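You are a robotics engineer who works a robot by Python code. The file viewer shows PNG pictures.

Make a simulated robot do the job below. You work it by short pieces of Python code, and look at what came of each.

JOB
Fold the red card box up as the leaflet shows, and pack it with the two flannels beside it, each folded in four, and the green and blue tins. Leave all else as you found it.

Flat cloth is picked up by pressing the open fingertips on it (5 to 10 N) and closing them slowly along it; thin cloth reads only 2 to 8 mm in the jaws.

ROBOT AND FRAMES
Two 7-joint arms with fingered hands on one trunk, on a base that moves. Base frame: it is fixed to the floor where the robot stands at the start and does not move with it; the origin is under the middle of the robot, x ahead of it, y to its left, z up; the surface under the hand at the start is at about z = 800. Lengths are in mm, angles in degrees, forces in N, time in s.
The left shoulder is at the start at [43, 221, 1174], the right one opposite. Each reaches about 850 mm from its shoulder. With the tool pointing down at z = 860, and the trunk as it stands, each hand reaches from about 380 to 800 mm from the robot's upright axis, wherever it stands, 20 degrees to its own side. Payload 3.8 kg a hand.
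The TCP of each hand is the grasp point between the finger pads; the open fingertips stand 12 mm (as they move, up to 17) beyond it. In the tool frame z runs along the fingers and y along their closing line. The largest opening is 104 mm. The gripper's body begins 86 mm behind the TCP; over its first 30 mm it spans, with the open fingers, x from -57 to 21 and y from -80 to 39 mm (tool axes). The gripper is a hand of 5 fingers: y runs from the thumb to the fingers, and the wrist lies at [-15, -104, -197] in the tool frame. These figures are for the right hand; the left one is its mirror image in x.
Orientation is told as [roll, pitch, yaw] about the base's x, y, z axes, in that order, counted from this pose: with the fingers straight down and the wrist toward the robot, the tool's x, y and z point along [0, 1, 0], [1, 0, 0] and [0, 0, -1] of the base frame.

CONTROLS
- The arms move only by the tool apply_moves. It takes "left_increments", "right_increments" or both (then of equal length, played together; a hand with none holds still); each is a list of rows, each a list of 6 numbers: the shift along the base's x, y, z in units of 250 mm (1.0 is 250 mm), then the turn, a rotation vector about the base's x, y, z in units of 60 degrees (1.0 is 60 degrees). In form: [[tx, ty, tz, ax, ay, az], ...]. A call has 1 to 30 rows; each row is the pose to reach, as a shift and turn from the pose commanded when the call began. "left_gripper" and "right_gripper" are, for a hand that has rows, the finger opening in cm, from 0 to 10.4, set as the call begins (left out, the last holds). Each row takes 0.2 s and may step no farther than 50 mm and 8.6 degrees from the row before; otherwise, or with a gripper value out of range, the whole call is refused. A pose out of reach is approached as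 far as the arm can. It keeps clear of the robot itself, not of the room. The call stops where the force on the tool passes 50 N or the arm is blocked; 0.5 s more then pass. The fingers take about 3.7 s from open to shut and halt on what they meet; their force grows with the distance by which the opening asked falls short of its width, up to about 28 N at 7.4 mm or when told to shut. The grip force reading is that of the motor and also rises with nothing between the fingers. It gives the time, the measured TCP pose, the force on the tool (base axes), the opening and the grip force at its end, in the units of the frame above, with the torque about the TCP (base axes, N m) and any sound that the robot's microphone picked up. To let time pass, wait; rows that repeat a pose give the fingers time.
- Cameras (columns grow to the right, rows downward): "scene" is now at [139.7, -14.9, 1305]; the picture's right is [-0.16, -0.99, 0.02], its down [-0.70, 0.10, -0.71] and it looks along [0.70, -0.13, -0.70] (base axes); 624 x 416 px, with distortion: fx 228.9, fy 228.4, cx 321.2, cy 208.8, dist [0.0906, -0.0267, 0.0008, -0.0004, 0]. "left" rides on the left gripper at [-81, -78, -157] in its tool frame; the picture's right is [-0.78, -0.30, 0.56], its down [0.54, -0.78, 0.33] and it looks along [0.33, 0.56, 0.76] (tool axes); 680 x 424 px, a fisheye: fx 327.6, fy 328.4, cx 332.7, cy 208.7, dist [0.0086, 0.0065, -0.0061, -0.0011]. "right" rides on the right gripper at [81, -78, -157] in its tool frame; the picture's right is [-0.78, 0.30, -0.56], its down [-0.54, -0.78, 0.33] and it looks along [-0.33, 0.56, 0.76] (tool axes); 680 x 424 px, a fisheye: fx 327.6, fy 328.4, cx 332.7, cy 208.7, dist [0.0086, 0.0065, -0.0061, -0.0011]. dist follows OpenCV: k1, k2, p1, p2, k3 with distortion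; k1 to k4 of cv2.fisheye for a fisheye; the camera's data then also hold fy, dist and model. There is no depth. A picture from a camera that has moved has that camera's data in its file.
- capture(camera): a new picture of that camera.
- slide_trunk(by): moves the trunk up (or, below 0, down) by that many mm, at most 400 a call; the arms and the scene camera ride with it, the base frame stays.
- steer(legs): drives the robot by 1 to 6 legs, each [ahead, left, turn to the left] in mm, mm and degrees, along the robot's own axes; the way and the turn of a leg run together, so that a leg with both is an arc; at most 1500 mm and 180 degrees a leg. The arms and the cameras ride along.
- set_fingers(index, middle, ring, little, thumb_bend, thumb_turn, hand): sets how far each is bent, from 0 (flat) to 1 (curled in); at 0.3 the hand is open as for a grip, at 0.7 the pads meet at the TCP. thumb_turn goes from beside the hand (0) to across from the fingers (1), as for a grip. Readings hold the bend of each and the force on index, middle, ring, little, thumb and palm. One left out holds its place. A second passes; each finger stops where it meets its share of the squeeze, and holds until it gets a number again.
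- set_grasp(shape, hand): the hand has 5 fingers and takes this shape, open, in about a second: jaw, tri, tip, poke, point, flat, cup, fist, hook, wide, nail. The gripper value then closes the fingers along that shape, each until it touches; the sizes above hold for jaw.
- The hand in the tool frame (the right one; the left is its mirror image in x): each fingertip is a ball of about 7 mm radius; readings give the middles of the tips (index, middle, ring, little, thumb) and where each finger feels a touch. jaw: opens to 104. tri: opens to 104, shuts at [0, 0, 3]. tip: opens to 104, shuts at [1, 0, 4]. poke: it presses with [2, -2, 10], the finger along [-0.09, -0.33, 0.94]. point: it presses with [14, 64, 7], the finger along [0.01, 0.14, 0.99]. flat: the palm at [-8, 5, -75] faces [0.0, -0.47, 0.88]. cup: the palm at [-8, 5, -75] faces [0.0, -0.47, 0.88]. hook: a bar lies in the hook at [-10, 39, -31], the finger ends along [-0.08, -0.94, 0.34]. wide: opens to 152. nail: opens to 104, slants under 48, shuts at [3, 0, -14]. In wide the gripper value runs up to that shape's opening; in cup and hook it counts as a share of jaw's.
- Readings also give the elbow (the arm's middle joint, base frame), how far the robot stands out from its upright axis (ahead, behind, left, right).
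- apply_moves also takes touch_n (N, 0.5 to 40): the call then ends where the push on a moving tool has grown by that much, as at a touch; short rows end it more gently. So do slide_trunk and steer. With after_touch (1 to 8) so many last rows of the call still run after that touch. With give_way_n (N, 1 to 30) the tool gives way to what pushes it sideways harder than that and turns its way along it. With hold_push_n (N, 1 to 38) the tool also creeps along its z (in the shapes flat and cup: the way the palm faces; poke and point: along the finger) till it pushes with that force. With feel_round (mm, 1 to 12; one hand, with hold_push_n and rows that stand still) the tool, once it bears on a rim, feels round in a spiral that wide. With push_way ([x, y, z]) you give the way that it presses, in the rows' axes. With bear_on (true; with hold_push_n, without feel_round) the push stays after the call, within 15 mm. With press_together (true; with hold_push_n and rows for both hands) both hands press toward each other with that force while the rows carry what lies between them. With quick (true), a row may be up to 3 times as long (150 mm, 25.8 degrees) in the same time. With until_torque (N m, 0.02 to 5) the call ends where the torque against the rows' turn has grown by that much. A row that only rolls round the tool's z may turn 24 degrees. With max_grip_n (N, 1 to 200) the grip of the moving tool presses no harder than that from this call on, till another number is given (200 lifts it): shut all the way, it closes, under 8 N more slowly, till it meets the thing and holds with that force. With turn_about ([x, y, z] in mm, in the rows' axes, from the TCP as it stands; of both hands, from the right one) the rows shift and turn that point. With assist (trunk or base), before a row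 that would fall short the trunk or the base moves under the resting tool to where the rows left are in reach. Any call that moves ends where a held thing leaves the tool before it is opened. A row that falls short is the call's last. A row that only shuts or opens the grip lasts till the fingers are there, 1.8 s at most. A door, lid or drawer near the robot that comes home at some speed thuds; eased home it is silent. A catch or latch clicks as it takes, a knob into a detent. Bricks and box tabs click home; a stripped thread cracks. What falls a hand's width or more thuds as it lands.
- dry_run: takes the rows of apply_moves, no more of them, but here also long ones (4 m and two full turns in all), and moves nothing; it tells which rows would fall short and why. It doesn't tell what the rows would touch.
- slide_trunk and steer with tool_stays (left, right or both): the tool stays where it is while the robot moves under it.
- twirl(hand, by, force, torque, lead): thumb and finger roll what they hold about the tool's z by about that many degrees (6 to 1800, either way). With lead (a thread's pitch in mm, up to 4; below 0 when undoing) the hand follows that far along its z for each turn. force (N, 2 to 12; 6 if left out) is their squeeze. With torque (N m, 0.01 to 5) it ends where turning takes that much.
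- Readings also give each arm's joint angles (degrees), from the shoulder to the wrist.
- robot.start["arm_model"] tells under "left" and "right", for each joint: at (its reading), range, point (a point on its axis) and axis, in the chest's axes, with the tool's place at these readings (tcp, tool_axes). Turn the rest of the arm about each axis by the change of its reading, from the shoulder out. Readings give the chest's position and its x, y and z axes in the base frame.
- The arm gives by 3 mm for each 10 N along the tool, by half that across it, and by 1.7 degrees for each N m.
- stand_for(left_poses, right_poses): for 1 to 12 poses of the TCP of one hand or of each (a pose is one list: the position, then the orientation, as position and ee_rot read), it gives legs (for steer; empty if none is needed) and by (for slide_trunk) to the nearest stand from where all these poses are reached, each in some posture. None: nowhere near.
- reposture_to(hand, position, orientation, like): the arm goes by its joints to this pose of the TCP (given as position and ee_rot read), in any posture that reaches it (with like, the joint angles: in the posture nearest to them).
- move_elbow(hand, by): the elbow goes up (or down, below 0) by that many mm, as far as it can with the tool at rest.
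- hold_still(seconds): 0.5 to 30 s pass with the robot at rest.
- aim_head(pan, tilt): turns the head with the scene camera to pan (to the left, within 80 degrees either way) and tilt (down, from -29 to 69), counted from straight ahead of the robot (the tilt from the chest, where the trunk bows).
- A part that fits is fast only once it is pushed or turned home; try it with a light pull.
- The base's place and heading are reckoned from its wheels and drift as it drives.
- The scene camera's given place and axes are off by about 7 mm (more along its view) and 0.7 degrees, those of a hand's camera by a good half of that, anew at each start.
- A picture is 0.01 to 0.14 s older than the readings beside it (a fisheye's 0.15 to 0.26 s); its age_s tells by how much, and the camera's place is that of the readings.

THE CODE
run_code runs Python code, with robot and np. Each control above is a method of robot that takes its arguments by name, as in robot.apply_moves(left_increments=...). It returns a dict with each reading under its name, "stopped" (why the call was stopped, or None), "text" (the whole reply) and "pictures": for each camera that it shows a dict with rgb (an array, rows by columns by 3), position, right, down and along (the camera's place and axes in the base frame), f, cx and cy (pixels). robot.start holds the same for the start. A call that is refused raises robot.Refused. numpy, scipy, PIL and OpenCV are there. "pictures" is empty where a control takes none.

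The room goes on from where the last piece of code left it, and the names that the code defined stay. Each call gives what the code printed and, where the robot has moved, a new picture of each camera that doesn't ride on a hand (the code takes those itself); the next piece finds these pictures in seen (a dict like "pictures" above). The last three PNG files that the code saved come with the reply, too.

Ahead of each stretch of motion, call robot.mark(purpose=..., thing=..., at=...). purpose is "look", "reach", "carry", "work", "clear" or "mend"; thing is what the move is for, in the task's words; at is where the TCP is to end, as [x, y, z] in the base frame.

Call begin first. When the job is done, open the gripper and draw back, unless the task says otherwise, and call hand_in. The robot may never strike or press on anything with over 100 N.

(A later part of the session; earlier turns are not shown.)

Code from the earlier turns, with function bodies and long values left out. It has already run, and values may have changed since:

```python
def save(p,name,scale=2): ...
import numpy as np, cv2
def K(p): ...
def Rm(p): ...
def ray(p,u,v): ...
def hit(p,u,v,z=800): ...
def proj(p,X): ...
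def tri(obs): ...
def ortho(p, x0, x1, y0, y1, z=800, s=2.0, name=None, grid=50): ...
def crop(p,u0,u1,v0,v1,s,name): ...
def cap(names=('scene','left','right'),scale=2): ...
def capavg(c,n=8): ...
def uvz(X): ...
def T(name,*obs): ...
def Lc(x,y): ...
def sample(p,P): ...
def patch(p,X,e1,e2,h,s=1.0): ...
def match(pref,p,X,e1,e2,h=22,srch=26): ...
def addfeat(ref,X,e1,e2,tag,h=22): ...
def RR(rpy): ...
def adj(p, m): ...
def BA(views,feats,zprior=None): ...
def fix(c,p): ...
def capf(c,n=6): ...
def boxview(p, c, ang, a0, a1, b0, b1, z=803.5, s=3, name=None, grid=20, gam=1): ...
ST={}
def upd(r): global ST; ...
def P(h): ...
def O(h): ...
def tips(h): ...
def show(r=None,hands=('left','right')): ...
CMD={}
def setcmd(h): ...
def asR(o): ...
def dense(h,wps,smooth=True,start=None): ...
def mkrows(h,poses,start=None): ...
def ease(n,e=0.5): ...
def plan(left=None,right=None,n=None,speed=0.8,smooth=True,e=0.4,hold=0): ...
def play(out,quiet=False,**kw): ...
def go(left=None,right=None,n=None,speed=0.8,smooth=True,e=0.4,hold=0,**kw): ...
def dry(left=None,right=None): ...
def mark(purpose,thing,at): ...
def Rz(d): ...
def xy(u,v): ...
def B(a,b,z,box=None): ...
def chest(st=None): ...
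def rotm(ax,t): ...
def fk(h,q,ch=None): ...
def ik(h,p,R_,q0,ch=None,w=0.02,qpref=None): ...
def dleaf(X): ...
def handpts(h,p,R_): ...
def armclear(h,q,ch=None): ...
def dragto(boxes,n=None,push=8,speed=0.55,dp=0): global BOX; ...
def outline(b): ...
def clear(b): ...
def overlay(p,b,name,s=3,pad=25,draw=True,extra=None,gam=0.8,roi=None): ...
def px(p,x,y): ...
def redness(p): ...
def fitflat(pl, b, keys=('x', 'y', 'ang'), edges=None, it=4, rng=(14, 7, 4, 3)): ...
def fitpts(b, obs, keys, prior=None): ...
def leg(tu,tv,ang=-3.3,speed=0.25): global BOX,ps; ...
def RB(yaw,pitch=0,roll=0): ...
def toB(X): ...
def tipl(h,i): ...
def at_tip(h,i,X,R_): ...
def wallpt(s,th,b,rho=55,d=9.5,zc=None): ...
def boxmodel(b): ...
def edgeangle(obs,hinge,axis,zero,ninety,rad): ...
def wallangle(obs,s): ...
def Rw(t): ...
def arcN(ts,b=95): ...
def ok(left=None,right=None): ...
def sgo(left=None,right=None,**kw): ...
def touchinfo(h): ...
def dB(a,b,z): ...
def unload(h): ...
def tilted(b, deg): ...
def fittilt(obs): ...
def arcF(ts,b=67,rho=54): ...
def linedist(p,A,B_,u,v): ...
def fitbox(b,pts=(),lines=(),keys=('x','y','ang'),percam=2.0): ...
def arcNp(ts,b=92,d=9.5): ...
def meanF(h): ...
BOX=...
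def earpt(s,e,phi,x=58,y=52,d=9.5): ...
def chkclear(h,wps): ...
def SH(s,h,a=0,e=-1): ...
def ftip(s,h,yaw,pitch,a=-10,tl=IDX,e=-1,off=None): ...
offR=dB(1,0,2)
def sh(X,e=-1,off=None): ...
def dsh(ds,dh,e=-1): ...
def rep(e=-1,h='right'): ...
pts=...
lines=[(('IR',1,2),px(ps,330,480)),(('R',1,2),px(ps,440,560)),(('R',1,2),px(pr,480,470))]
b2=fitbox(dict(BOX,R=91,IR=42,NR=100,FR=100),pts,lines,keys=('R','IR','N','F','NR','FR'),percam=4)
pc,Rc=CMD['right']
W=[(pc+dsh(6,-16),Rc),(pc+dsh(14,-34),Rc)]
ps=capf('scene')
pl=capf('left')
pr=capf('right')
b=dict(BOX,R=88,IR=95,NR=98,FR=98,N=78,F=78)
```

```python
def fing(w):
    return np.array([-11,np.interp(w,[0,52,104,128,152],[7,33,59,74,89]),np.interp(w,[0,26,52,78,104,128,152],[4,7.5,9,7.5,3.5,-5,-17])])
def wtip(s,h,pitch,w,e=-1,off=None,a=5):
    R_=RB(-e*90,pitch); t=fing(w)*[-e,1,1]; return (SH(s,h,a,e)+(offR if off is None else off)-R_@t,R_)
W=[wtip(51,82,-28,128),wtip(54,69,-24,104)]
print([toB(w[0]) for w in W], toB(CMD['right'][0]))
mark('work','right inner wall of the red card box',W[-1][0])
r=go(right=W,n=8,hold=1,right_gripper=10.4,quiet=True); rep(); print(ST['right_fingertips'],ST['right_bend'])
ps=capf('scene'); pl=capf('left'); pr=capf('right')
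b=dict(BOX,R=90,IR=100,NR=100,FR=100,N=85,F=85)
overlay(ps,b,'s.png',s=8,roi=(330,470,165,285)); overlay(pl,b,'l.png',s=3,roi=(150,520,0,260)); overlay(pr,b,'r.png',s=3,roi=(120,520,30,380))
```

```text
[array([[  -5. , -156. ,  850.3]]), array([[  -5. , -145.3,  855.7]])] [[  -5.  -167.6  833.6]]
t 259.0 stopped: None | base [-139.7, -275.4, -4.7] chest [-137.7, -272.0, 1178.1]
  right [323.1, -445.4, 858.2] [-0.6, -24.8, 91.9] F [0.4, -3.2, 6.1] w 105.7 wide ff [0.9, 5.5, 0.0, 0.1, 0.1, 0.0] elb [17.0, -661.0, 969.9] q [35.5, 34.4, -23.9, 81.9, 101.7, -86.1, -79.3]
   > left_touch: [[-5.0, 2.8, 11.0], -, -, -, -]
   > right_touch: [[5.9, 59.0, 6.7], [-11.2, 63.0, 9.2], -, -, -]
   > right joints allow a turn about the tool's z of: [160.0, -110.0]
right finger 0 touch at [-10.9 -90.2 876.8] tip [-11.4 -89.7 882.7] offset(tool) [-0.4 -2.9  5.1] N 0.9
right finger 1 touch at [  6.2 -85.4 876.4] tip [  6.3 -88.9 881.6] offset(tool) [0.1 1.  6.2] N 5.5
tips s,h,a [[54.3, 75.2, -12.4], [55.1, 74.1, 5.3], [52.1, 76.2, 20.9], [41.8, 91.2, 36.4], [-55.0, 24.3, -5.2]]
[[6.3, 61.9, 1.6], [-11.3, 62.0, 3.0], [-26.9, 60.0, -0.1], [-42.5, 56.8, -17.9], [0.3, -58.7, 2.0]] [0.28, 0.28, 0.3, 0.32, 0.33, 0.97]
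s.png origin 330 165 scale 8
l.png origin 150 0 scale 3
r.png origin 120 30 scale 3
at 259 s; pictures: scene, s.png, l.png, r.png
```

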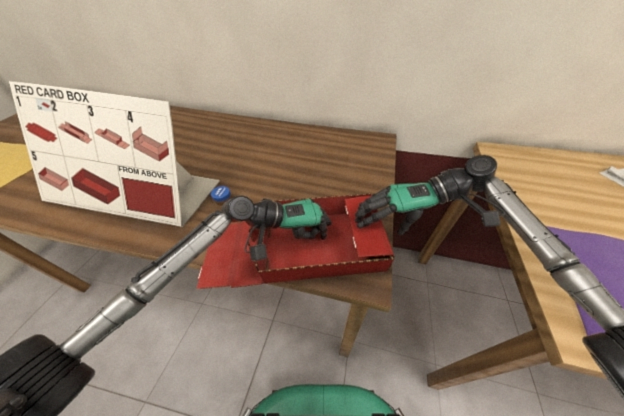

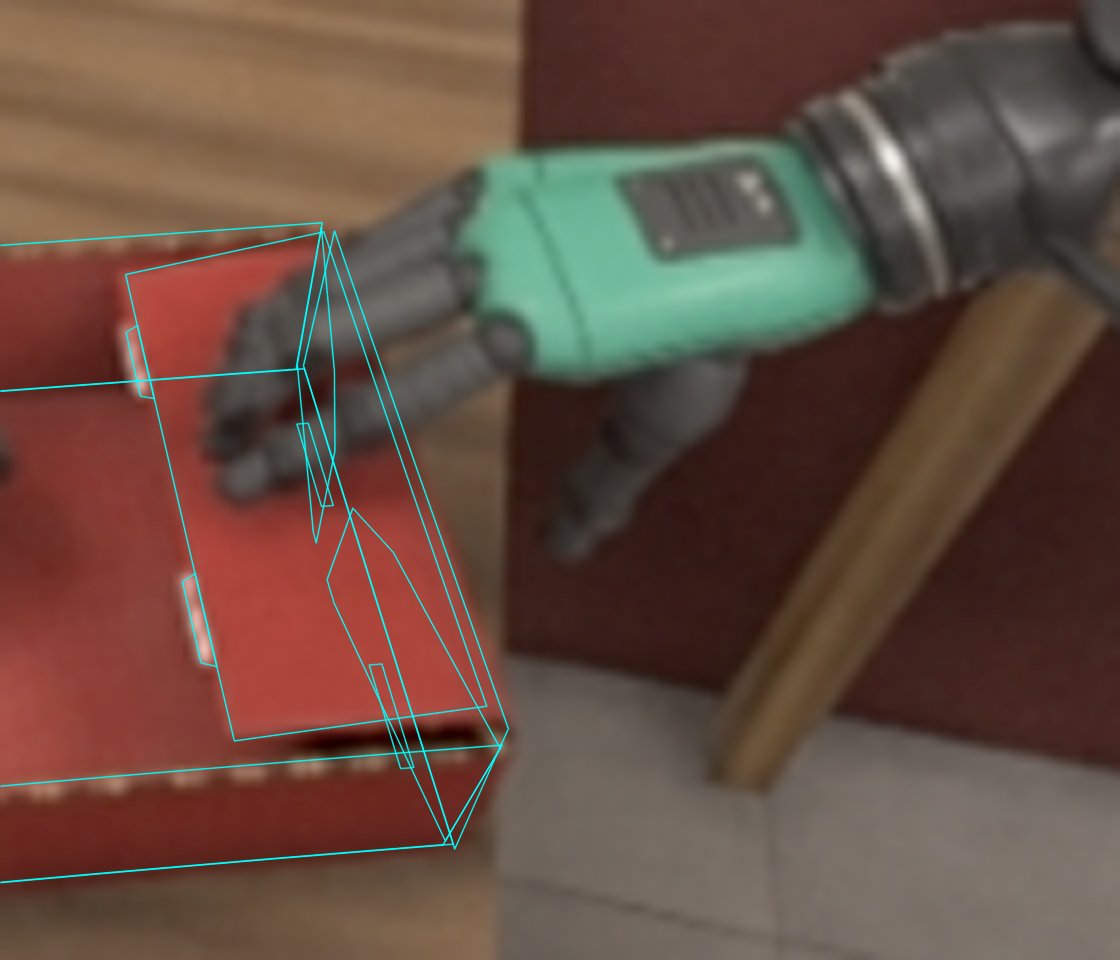

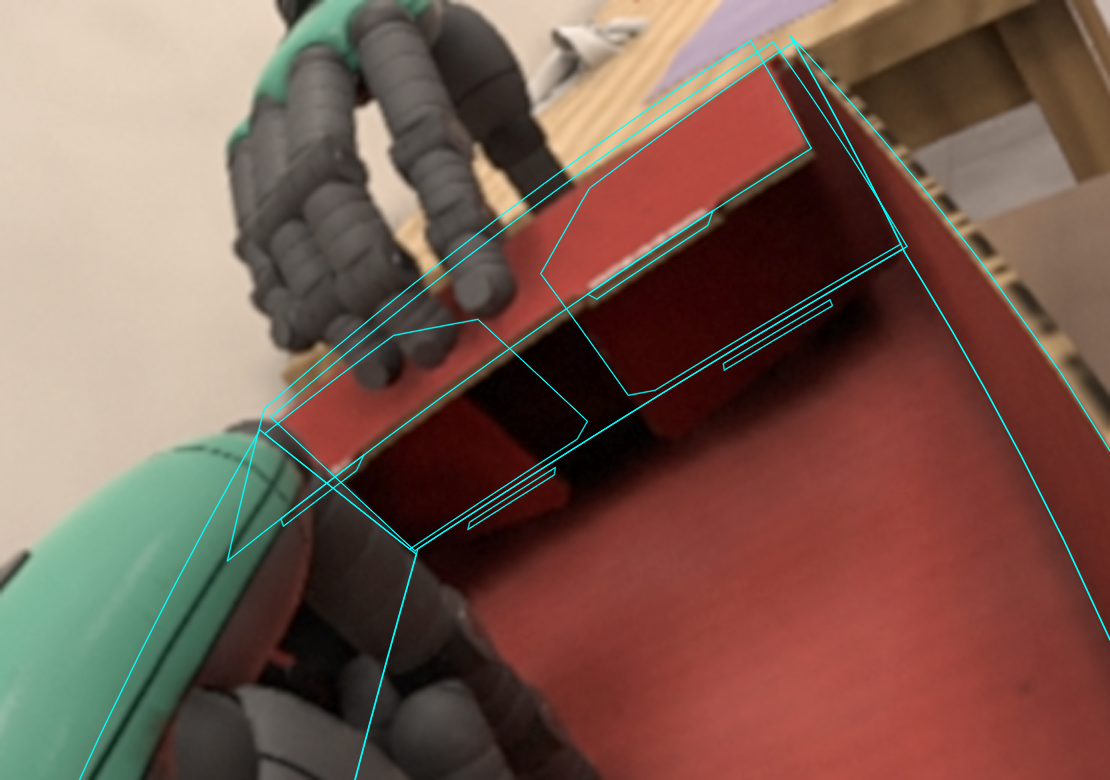

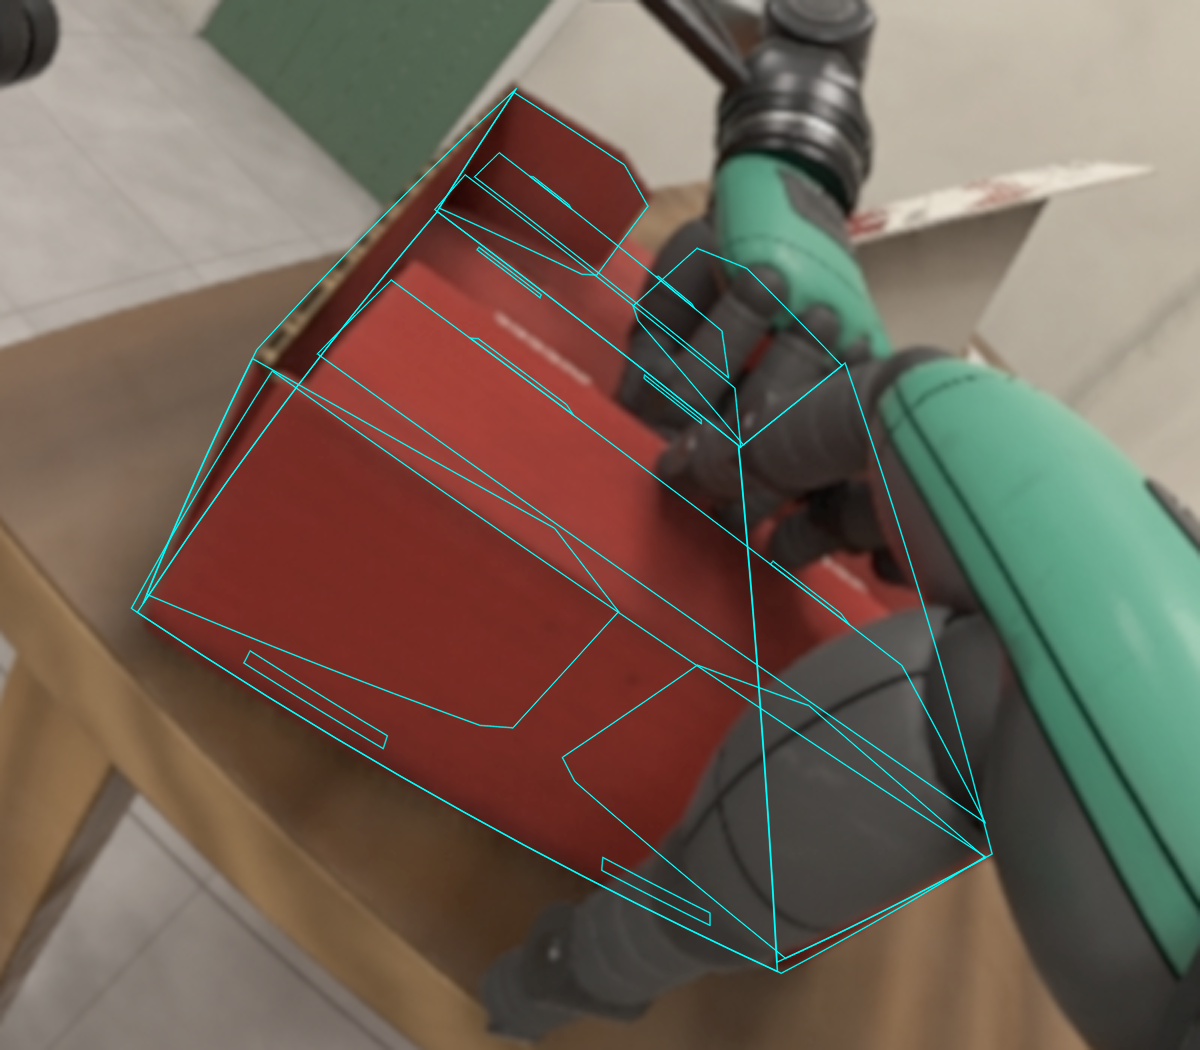

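```python
W=[wtip(53,56,-17,82),wtip(46,43,-9,60)]
mark('work','right inner wall of the red card box',W[-1][0])
r=go(right=W,n=9,hold=1,right_gripper=6.0,quiet=True); rep(); print(ST['right_fingertips'],ST['right_bend'])
ps=capf('scene'); pl=capf('left'); pr=capf('right')
b=dict(BOX,R=88,IR=130,NR=100,FR=100,N=89,F=89)
overlay(ps,b,'s.png',s=8,roi=(330,470,165,285)); overlay(pl,b,'l.png',s=3,roi=(150,520,0,260),gam=0.55); overlay(pr,b,'r.png',s=3,roi=(120,520,60,424))
```

```text
t 261.5 stopped: None | base [-139.7, -275.4, -4.7] chest [-139.7, -270.3, 1178.0]
  right [322.7, -430.2, 866.3] [-0.8, -11.5, 92.1] F [-0.7, 6.9, 22.8] w 63.7 wide ff [4.9, 19.6, 0.0, 0.0, 0.0, 0.1] elb [31.1, -663.0, 981.9] q [40.2, 35.2, -30.2, 89.3, 91.0, -85.4, -68.5]
   > left_touch: [[-4.5, 0.0, 10.1], -, -, -, -]
   > right_touch: [[8.1, 42.5, 10.2], [-9.0, 43.7, 9.9], -, -, -]
   > right joints allow a turn about the tool's z of: [150.0, -120.0]
right finger 0 touch at [-13.1 -87.7 864.7] tip [-10.9 -90.7 869.3] offset(tool) [2.2 2.  5.1] N 4.9
right finger 1 touch at [  4.  -86.4 865.4] tip [  6.  -87.4 872.5] offset(tool) [ 2.1 -0.4  7.1] N 19.6
tips s,h,a [[53.3, 61.8, -11.9], [56.6, 65.0, 5.0], [50.4, 66.9, 21.0], [50.0, 78.8, 36.4], [-23.0, 48.7, -4.8]]
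[[5.9, 40.5, 5.1], [-11.1, 44.1, 2.8], [-27.1, 38.2, -0.1], [-42.6, 39.9, -11.7], [-0.2, -37.0, 2.8]] [0.44, 0.42, 0.47, 0.47, 0.48, 1.0]
s.png origin 330 165 scale 8
l.png origin 150 0 scale 3
r.png origin 120 60 scale 3
at 262 s; pictures: scene, s.png, l.png, r.png
```

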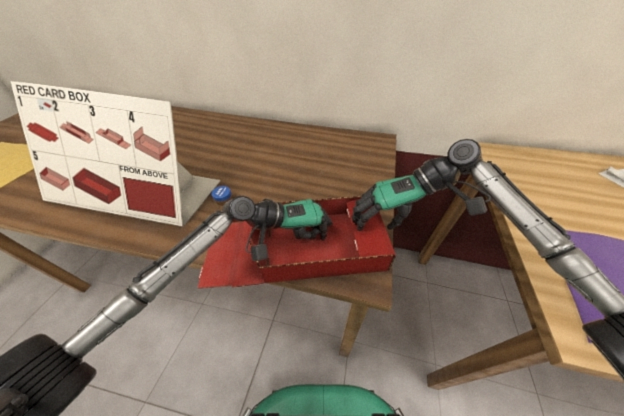

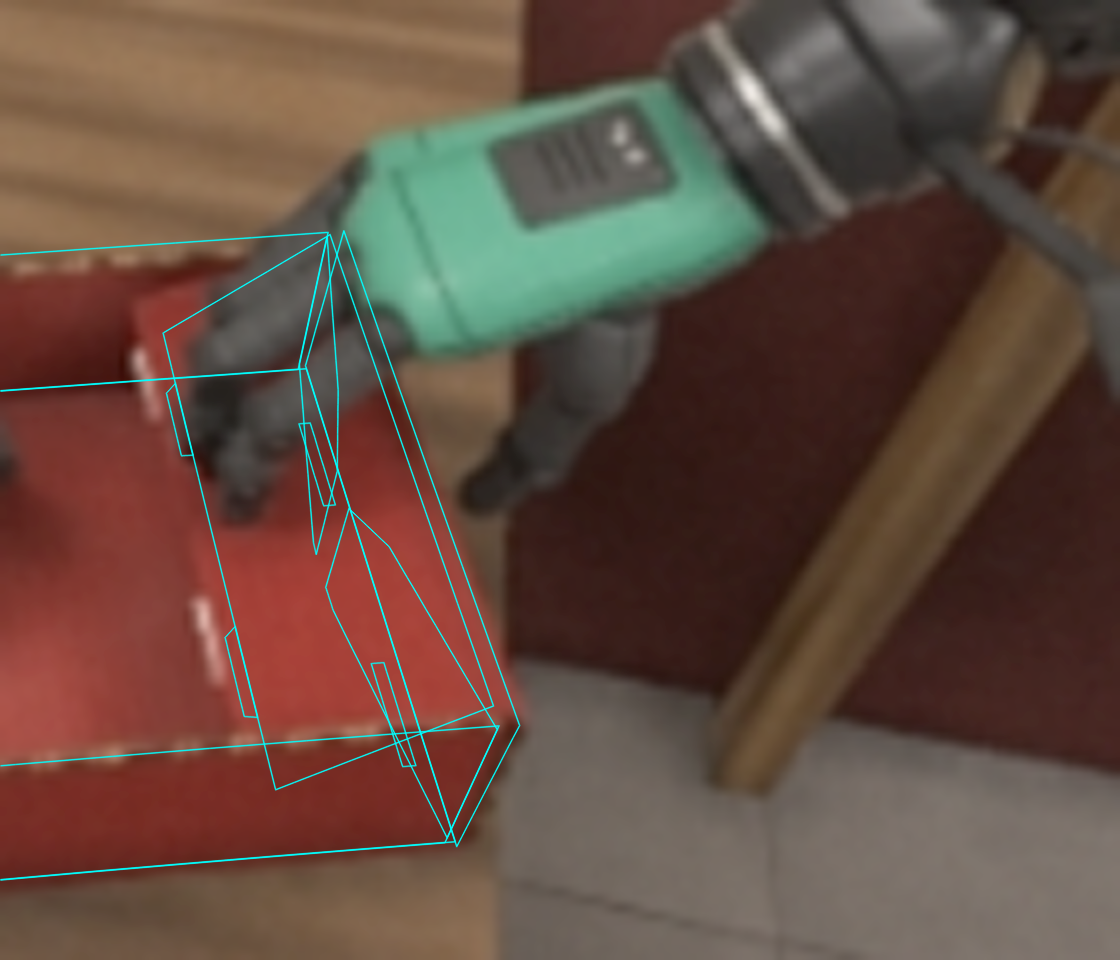

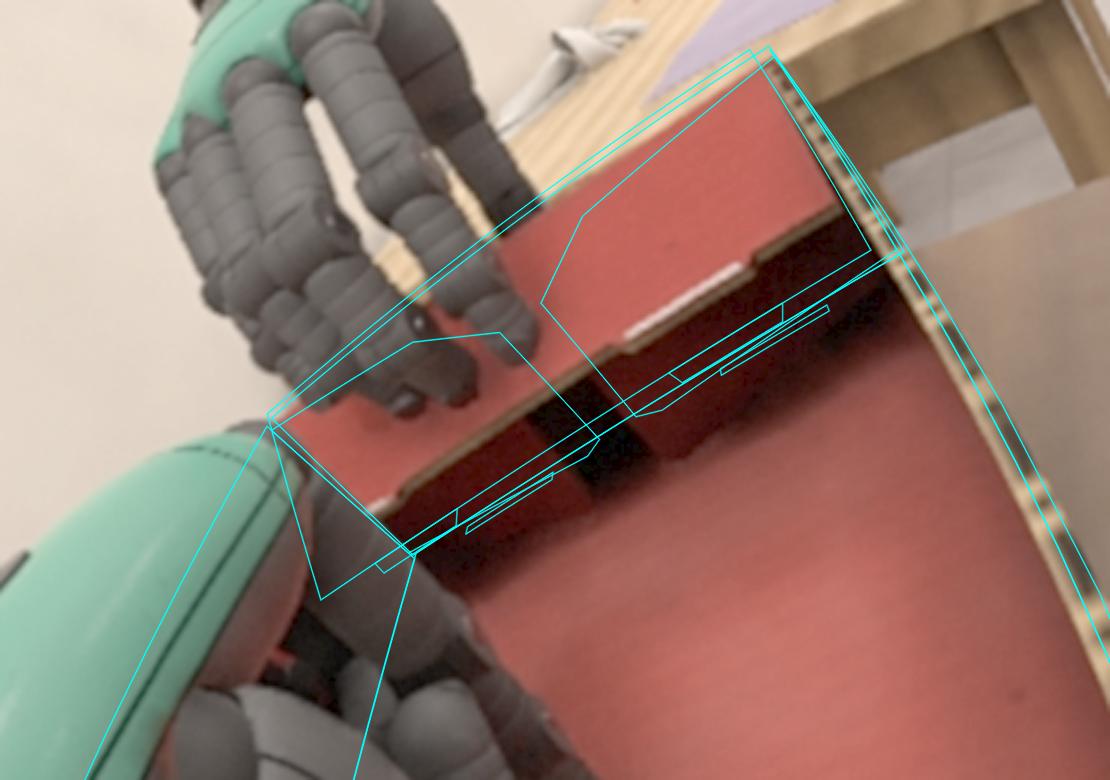

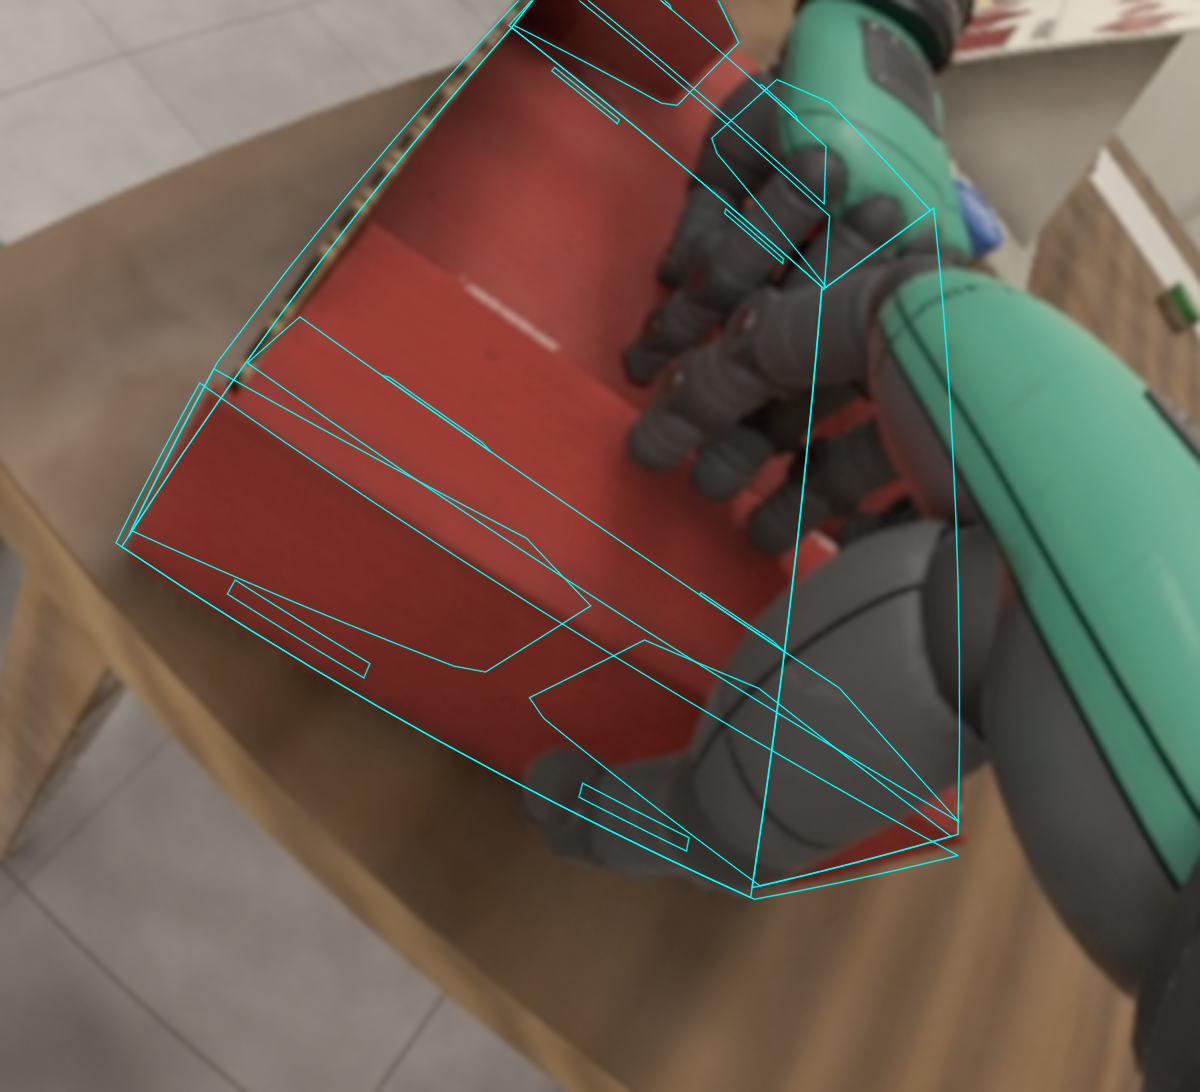

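```python
W=[wtip(50,66,-10,60),wtip(36,67,-10,60)]
mark('mend','right inner wall of the red card box',W[-1][0])
r=go(right=W,n=7,hold=1,quiet=True); rep(); print(ST['right_fingertips'],ST['right_bend'])
ps=capf('scene'); pl=capf('left'); pr=capf('right')
b=dict(BOX,R=75,IR=115,NR=90,FR=90,N=86,F=86)
overlay(ps,b,'s.png',s=8,roi=(330,470,165,285)); overlay(pl,b,'l.png',s=3,roi=(150,520,0,260),gam=0.55); overlay(pr,b,'r.png',s=3,roi=(120,520,60,424))
```

```text
t 263.6 stopped: None | base [-139.7, -275.5, -4.7] chest [-137.8, -271.7, 1177.9]
  right [321.6, -448.2, 864.4] [0.7, -7.9, 91.0] F [0.5, 3.1, 2.7] w 58.0 wide ff [0.1, 4.3, 0.0, 0.1, 0.0, 0.0] elb [30.9, -669.0, 987.9] q [41.1, 36.7, -30.8, 89.6, 89.4, -87.1, -66.5]
   > left_touch: [[-5.5, -1.3, 10.2], -, -, -, -]
   > right_touch: [-, [-14.8, 32.2, 10.4], -, -, -]
   > right joints allow a turn about the tool's z of: [140.0, -120.0]
right finger 1 touch at [   8.8 -116.   858.3] tip [   5.6 -115.1  865.6] offset(tool) [-3.3 -1.9  7. ] N 4.3
tips s,h,a [[32.3, 57.8, -13.2], [28.9, 58.1, 4.6], [32.5, 61.9, 20.3], [32.5, 73.5, 35.9], [-42.5, 49.0, -7.3]]
[[6.3, 37.3, 4.3], [-11.5, 34.1, 3.4], [-27.1, 38.2, -0.1], [-42.6, 39.9, -11.7], [0.1, -38.0, 2.7]] [0.47, 0.5, 0.47, 0.47, 0.49, 1.0]
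s.png origin 330 165 scale 8
l.png origin 150 0 scale 3
r.png origin 120 60 scale 3
at 264 s; pictures: scene, s.png, l.png, r.png
```

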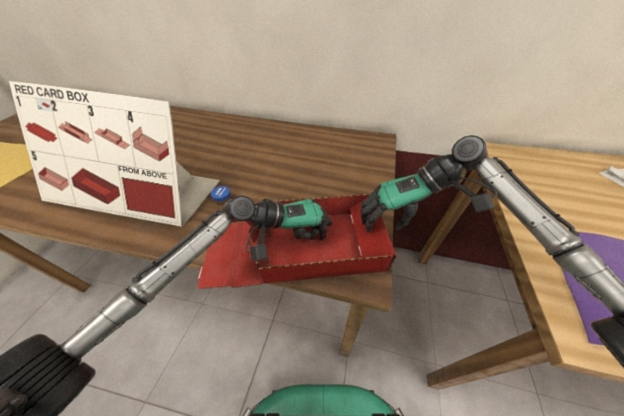

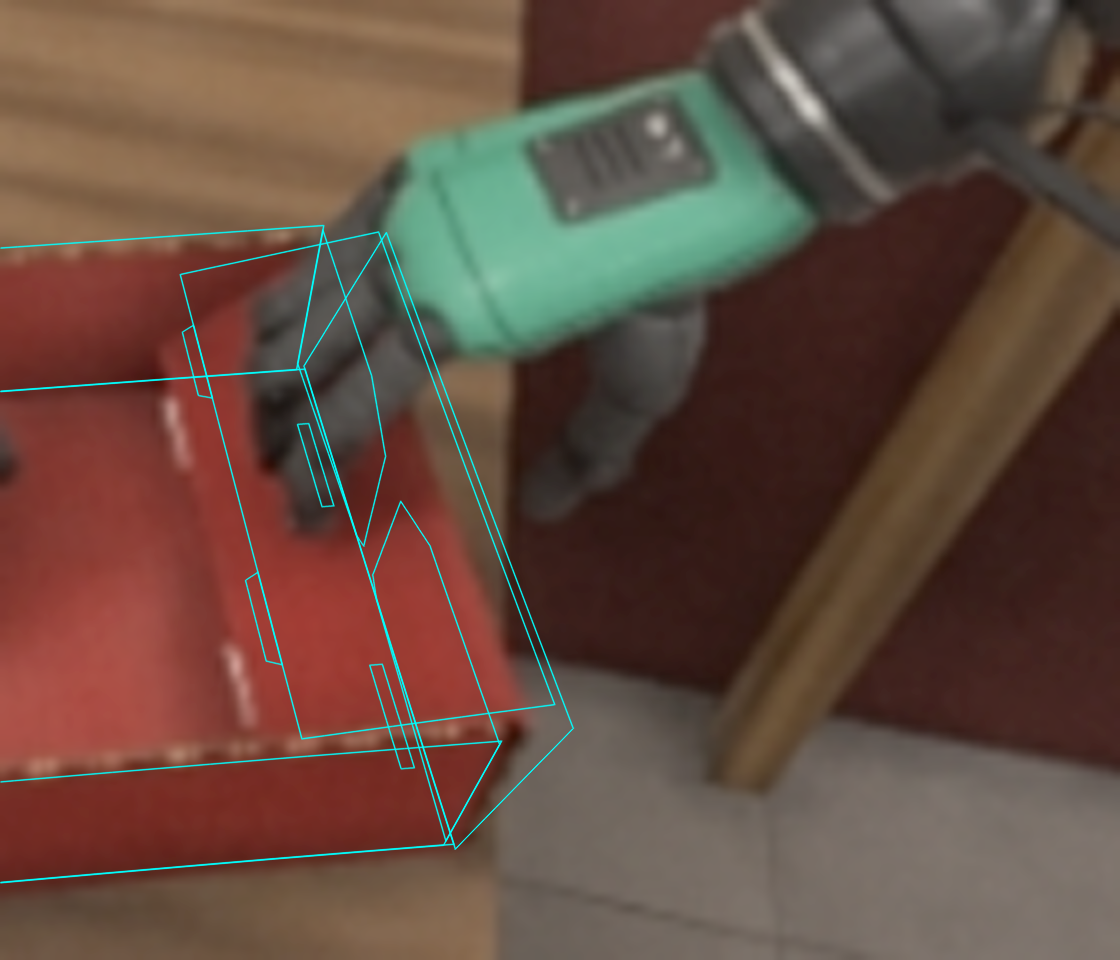

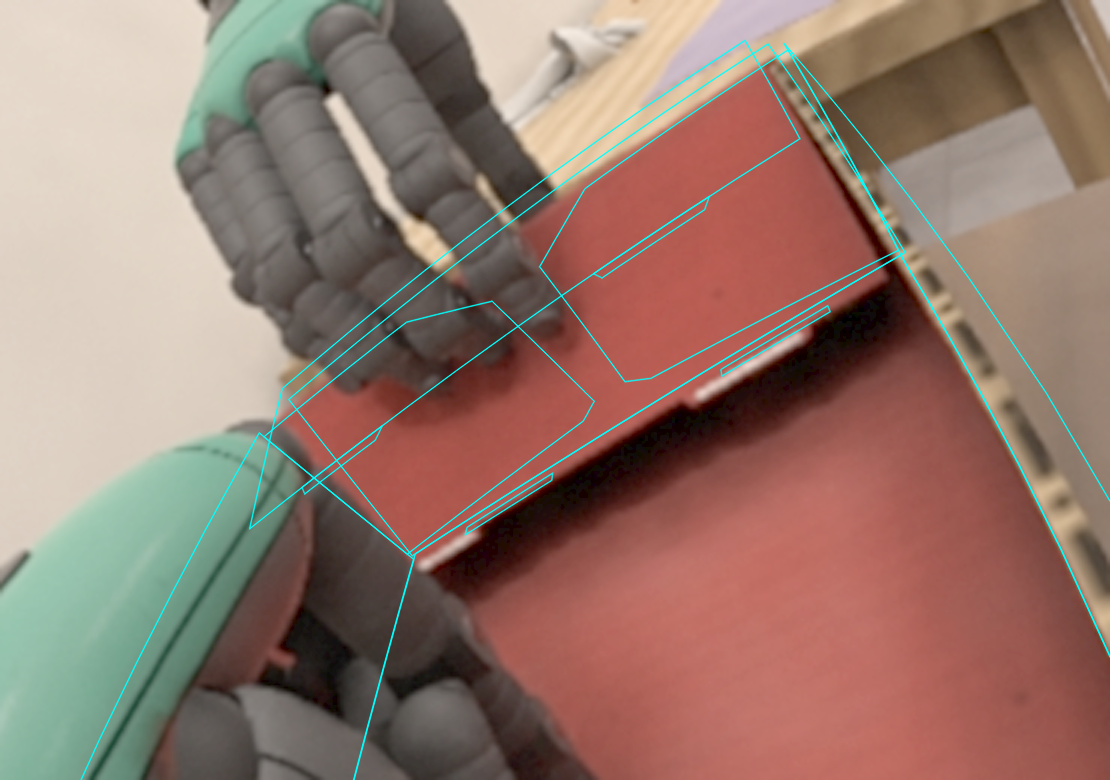

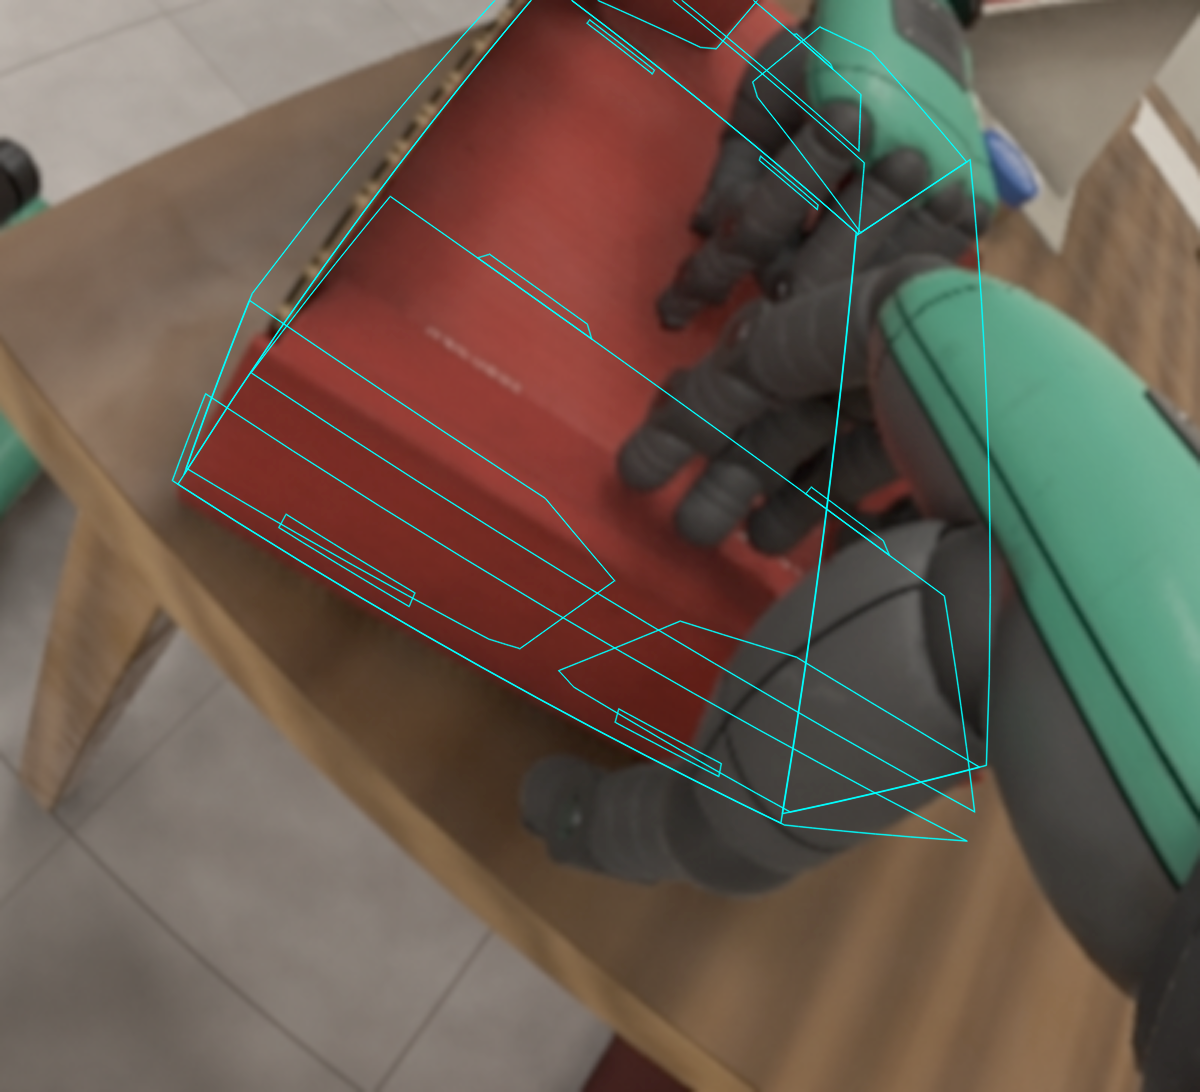

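```python
W=[wtip(31,44,-5,42),wtip(22,32,0,22)]
print([sh(w[0]) for w in W], sh(CMD['right'][0]))
mark('work','right inner wall of the red card box',W[-1][0])
r=go(right=W,n=8,hold=1,right_gripper=2.2,quiet=True); rep(); print(ST['right_fingertips'],ST['right_bend'])
ps=capf('scene'); pl=capf('left'); pr=capf('right')
b=dict(BOX,R=88,IR=165,NR=90,FR=90,N=90,F=90)
overlay(ps,b,'s.png',s=8,roi=(330,470,165,285)); overlay(pl,b,'l.png',s=3,roi=(150,520,0,260),gam=0.55); overlay(pr,b,'r.png',s=3,roi=(120,520,60,424))
```

```text
[array([[ 2.4, 50. , -6. ]]), array([[ 4., 39., -6.]])] [[-5.3 56.9 -7. ]]
t 265.9 stopped: None | base [-139.7, -275.4, -4.7] chest [-137.8, -271.7, 1177.9]
  right [323.3, -439.3, 846.6] [-0.2, 0.0, 90.8] F [0.7, 2.8, 3.3] w 34.7 wide ff [3.7, 0.0, 0.1, 0.1, 0.0, 0.1] elb [38.1, -664.0, 987.9] q [42.7, 35.6, -35.6, 91.8, 81.3, -86.1, -62.3]
   > left_touch: [[-5.9, -1.6, 10.3], -, -, -, -]
   > right_touch: [[6.1, 21.3, 6.2], -, -, -, -]
   > right joints allow a turn about the tool's z of: [160.0, -130.0]
right finger 0 touch at [ -10.  -119.1  840.4] tip [  -9.8 -114.8  842.5] offset(tool) [ 0.2 -4.3  2.1] N 3.7
tips s,h,a [[29.2, 35.0, -10.8], [31.7, 36.4, 6.0], [27.6, 39.1, 22.1], [27.7, 51.0, 37.6], [-13.5, 36.3, -6.5]]
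[[5.9, 25.6, 4.1], [-10.9, 28.2, 2.7], [-27.0, 24.2, 0.1], [-42.6, 24.5, -11.8], [1.3, -17.1, 2.8]] [0.56, 0.55, 0.56, 0.59, 0.6, 1.0]
s.png origin 330 165 scale 8
l.png origin 150 0 scale 3
r.png origin 120 60 scale 3
at 266 s; pictures: scene, s.png, l.png, r.png
```

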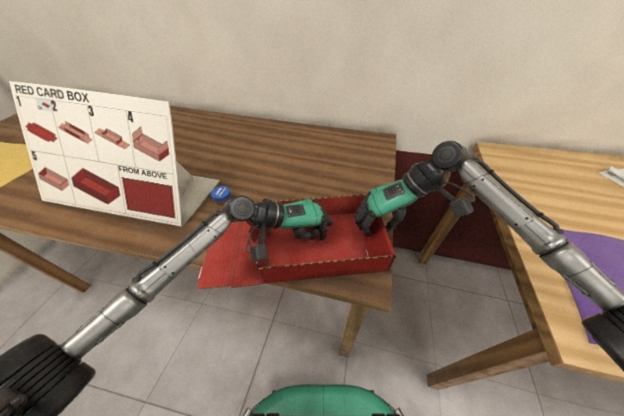

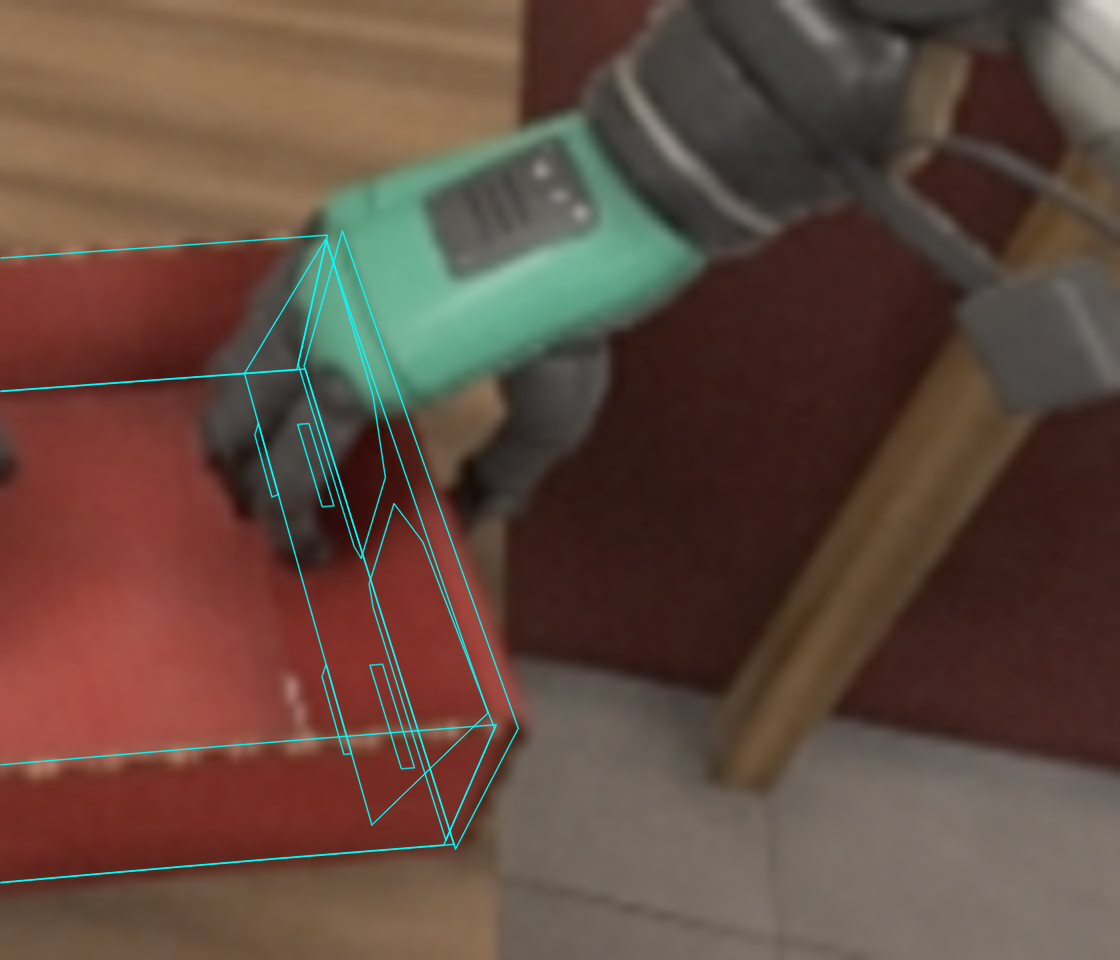

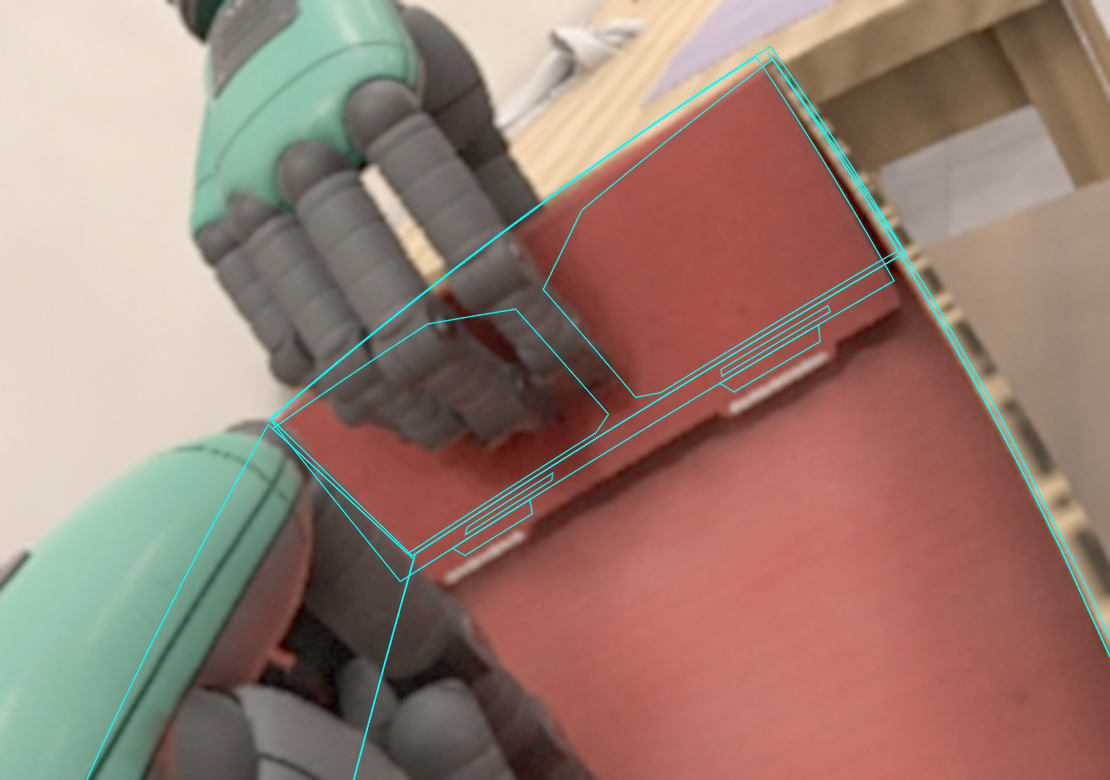

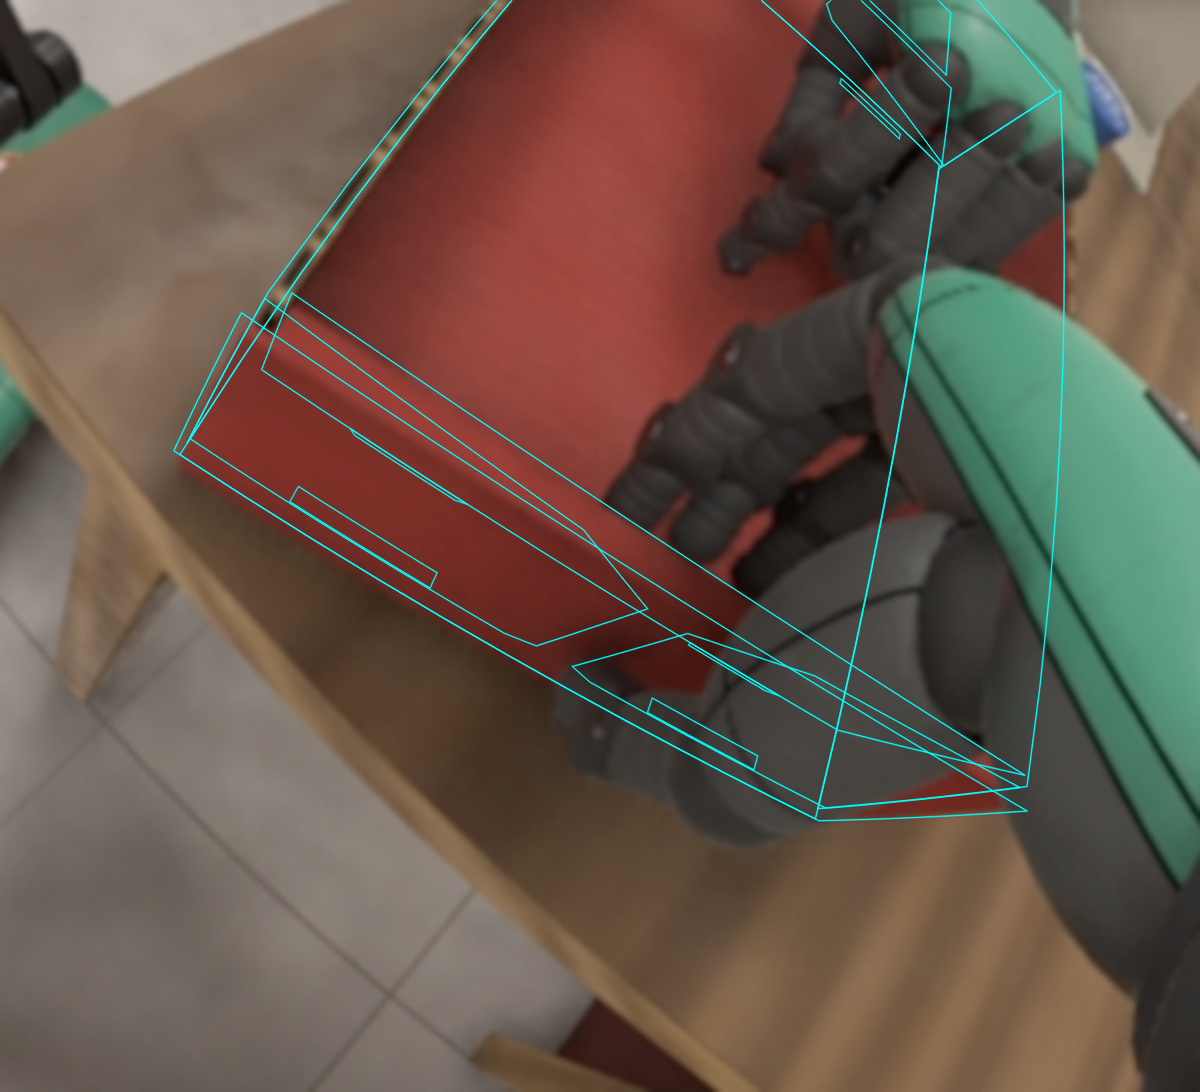

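```python
pc,Rc=CMD['right']
mark('work','right inner wall of the red card box',pc+dsh(-1,-5))
r=go(right=[(pc+dsh(-1,-5),Rc)],n=4,hold=6,right_gripper=0,quiet=True); rep(); print(ST['right_fingertips'],ST['right_bend'],ST['right_grasp_force']); print(r['text'][-400:])
ps=capf('scene'); pl=capf('left'); pr=capf('right')
b=dict(BOX,R=90,IR=180,NR=90,FR=90,N=90,F=90)
overlay(ps,b,'s.png',s=8,roi=(330,470,165,285)); overlay(pl,b,'l.png',s=4,roi=(220,480,0,220),gam=0.55,draw=False); overlay(pr,b,'r.png',s=3,roi=(120,520,60,424))
```

```text
t 268.8 stopped: None | base [-139.7, -275.4, -4.7] chest [-137.9, -271.6, 1177.9]
  right [323.2, -439.9, 841.3] [-0.2, 0.1, 90.9] F [0.3, 3.2, 3.0] w 26.5 wide ff [7.5, 1.7, 1.0, 0.0, 6.6, 0.0] elb [37.0, -663.1, 986.9] q [42.4, 35.6, -35.7, 91.2, 81.1, -85.8, -63.0]
   > left_mean force: [0.7, -5.7, 15.03]
   > left_touch: [[-6.3, -0.1, 10.2], -, -, -, -]
   > right_mean force: [0.21, 3.22, 2.8]
   > right_touch: [[5.8, 17.3, 5.3], [-11.2, 16.7, 4.8], [-27.2, 16.4, 2.5], -, [1.0, -5.7, 1.5]]
   > right joints allow a turn about the tool's z of: [170.0, -130.0]
right finger 0 touch at [  -9.9 -123.7  835.9] tip [  -9.1 -119.9  837. ] offset(tool) [ 0.8 -3.8  1.1] N 7.5
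right finger 1 touch at [   7.1 -124.4  836.5] tip [   7.2 -119.3  837.8] offset(tool) [ 0.1 -5.1  1.3] N 1.7
right finger 2 touch at [  23.1 -124.8  838.9] tip [  23.  -120.3  841.3] offset(tool) [-0.1 -4.5  2.4] N 1.0
right finger 4 touch at [  -5.3 -146.7  839.8] tip [  -4.6 -151.9  840.4] offset(tool) [0.7 5.2 0.6] N 6.6
tips s,h,a [[24.1, 29.5, -10.1], [24.7, 30.3, 6.2], [23.7, 33.8, 22.0], [22.3, 45.6, 36.8], [-7.9, 32.9, -5.6]]
[[5.0, 21.1, 4.2], [-11.3, 21.8, 3.5], [-27.1, 20.9, 0.1], [-41.9, 19.6, -11.7], [0.3, -10.9, 0.9]] [0.6, 0.59, 0.6, 0.62, 0.63, 1.0] 13.5
-63.0]
right_elbow: [37.0, -663.1, 986.9]
right joints allow a turn about the tool's z of: [170.0, -130.0]
trunk travel left (down, up): [-251.0, 206.0]
robot x, y, heading: [-139.7, -275.4, -4.7]
stands out: [550.0, 370.0, 430.0, 460.0]
chest position: [-137.9, -271.6, 1177.9]
chest axes: [[0.9907, -0.0783, -0.1116], [0.0788, 0.9969, 0.0003], [0.1113, -0.0091, 0.9938]]
head pan, tilt: [0.0, 42.0]
s.png origin 330 165 scale 8
l.png origin 220 0 scale 4
r.png origin 120 60 scale 3
at 269 s; pictures: scene, s.png, l.png, r.png
```

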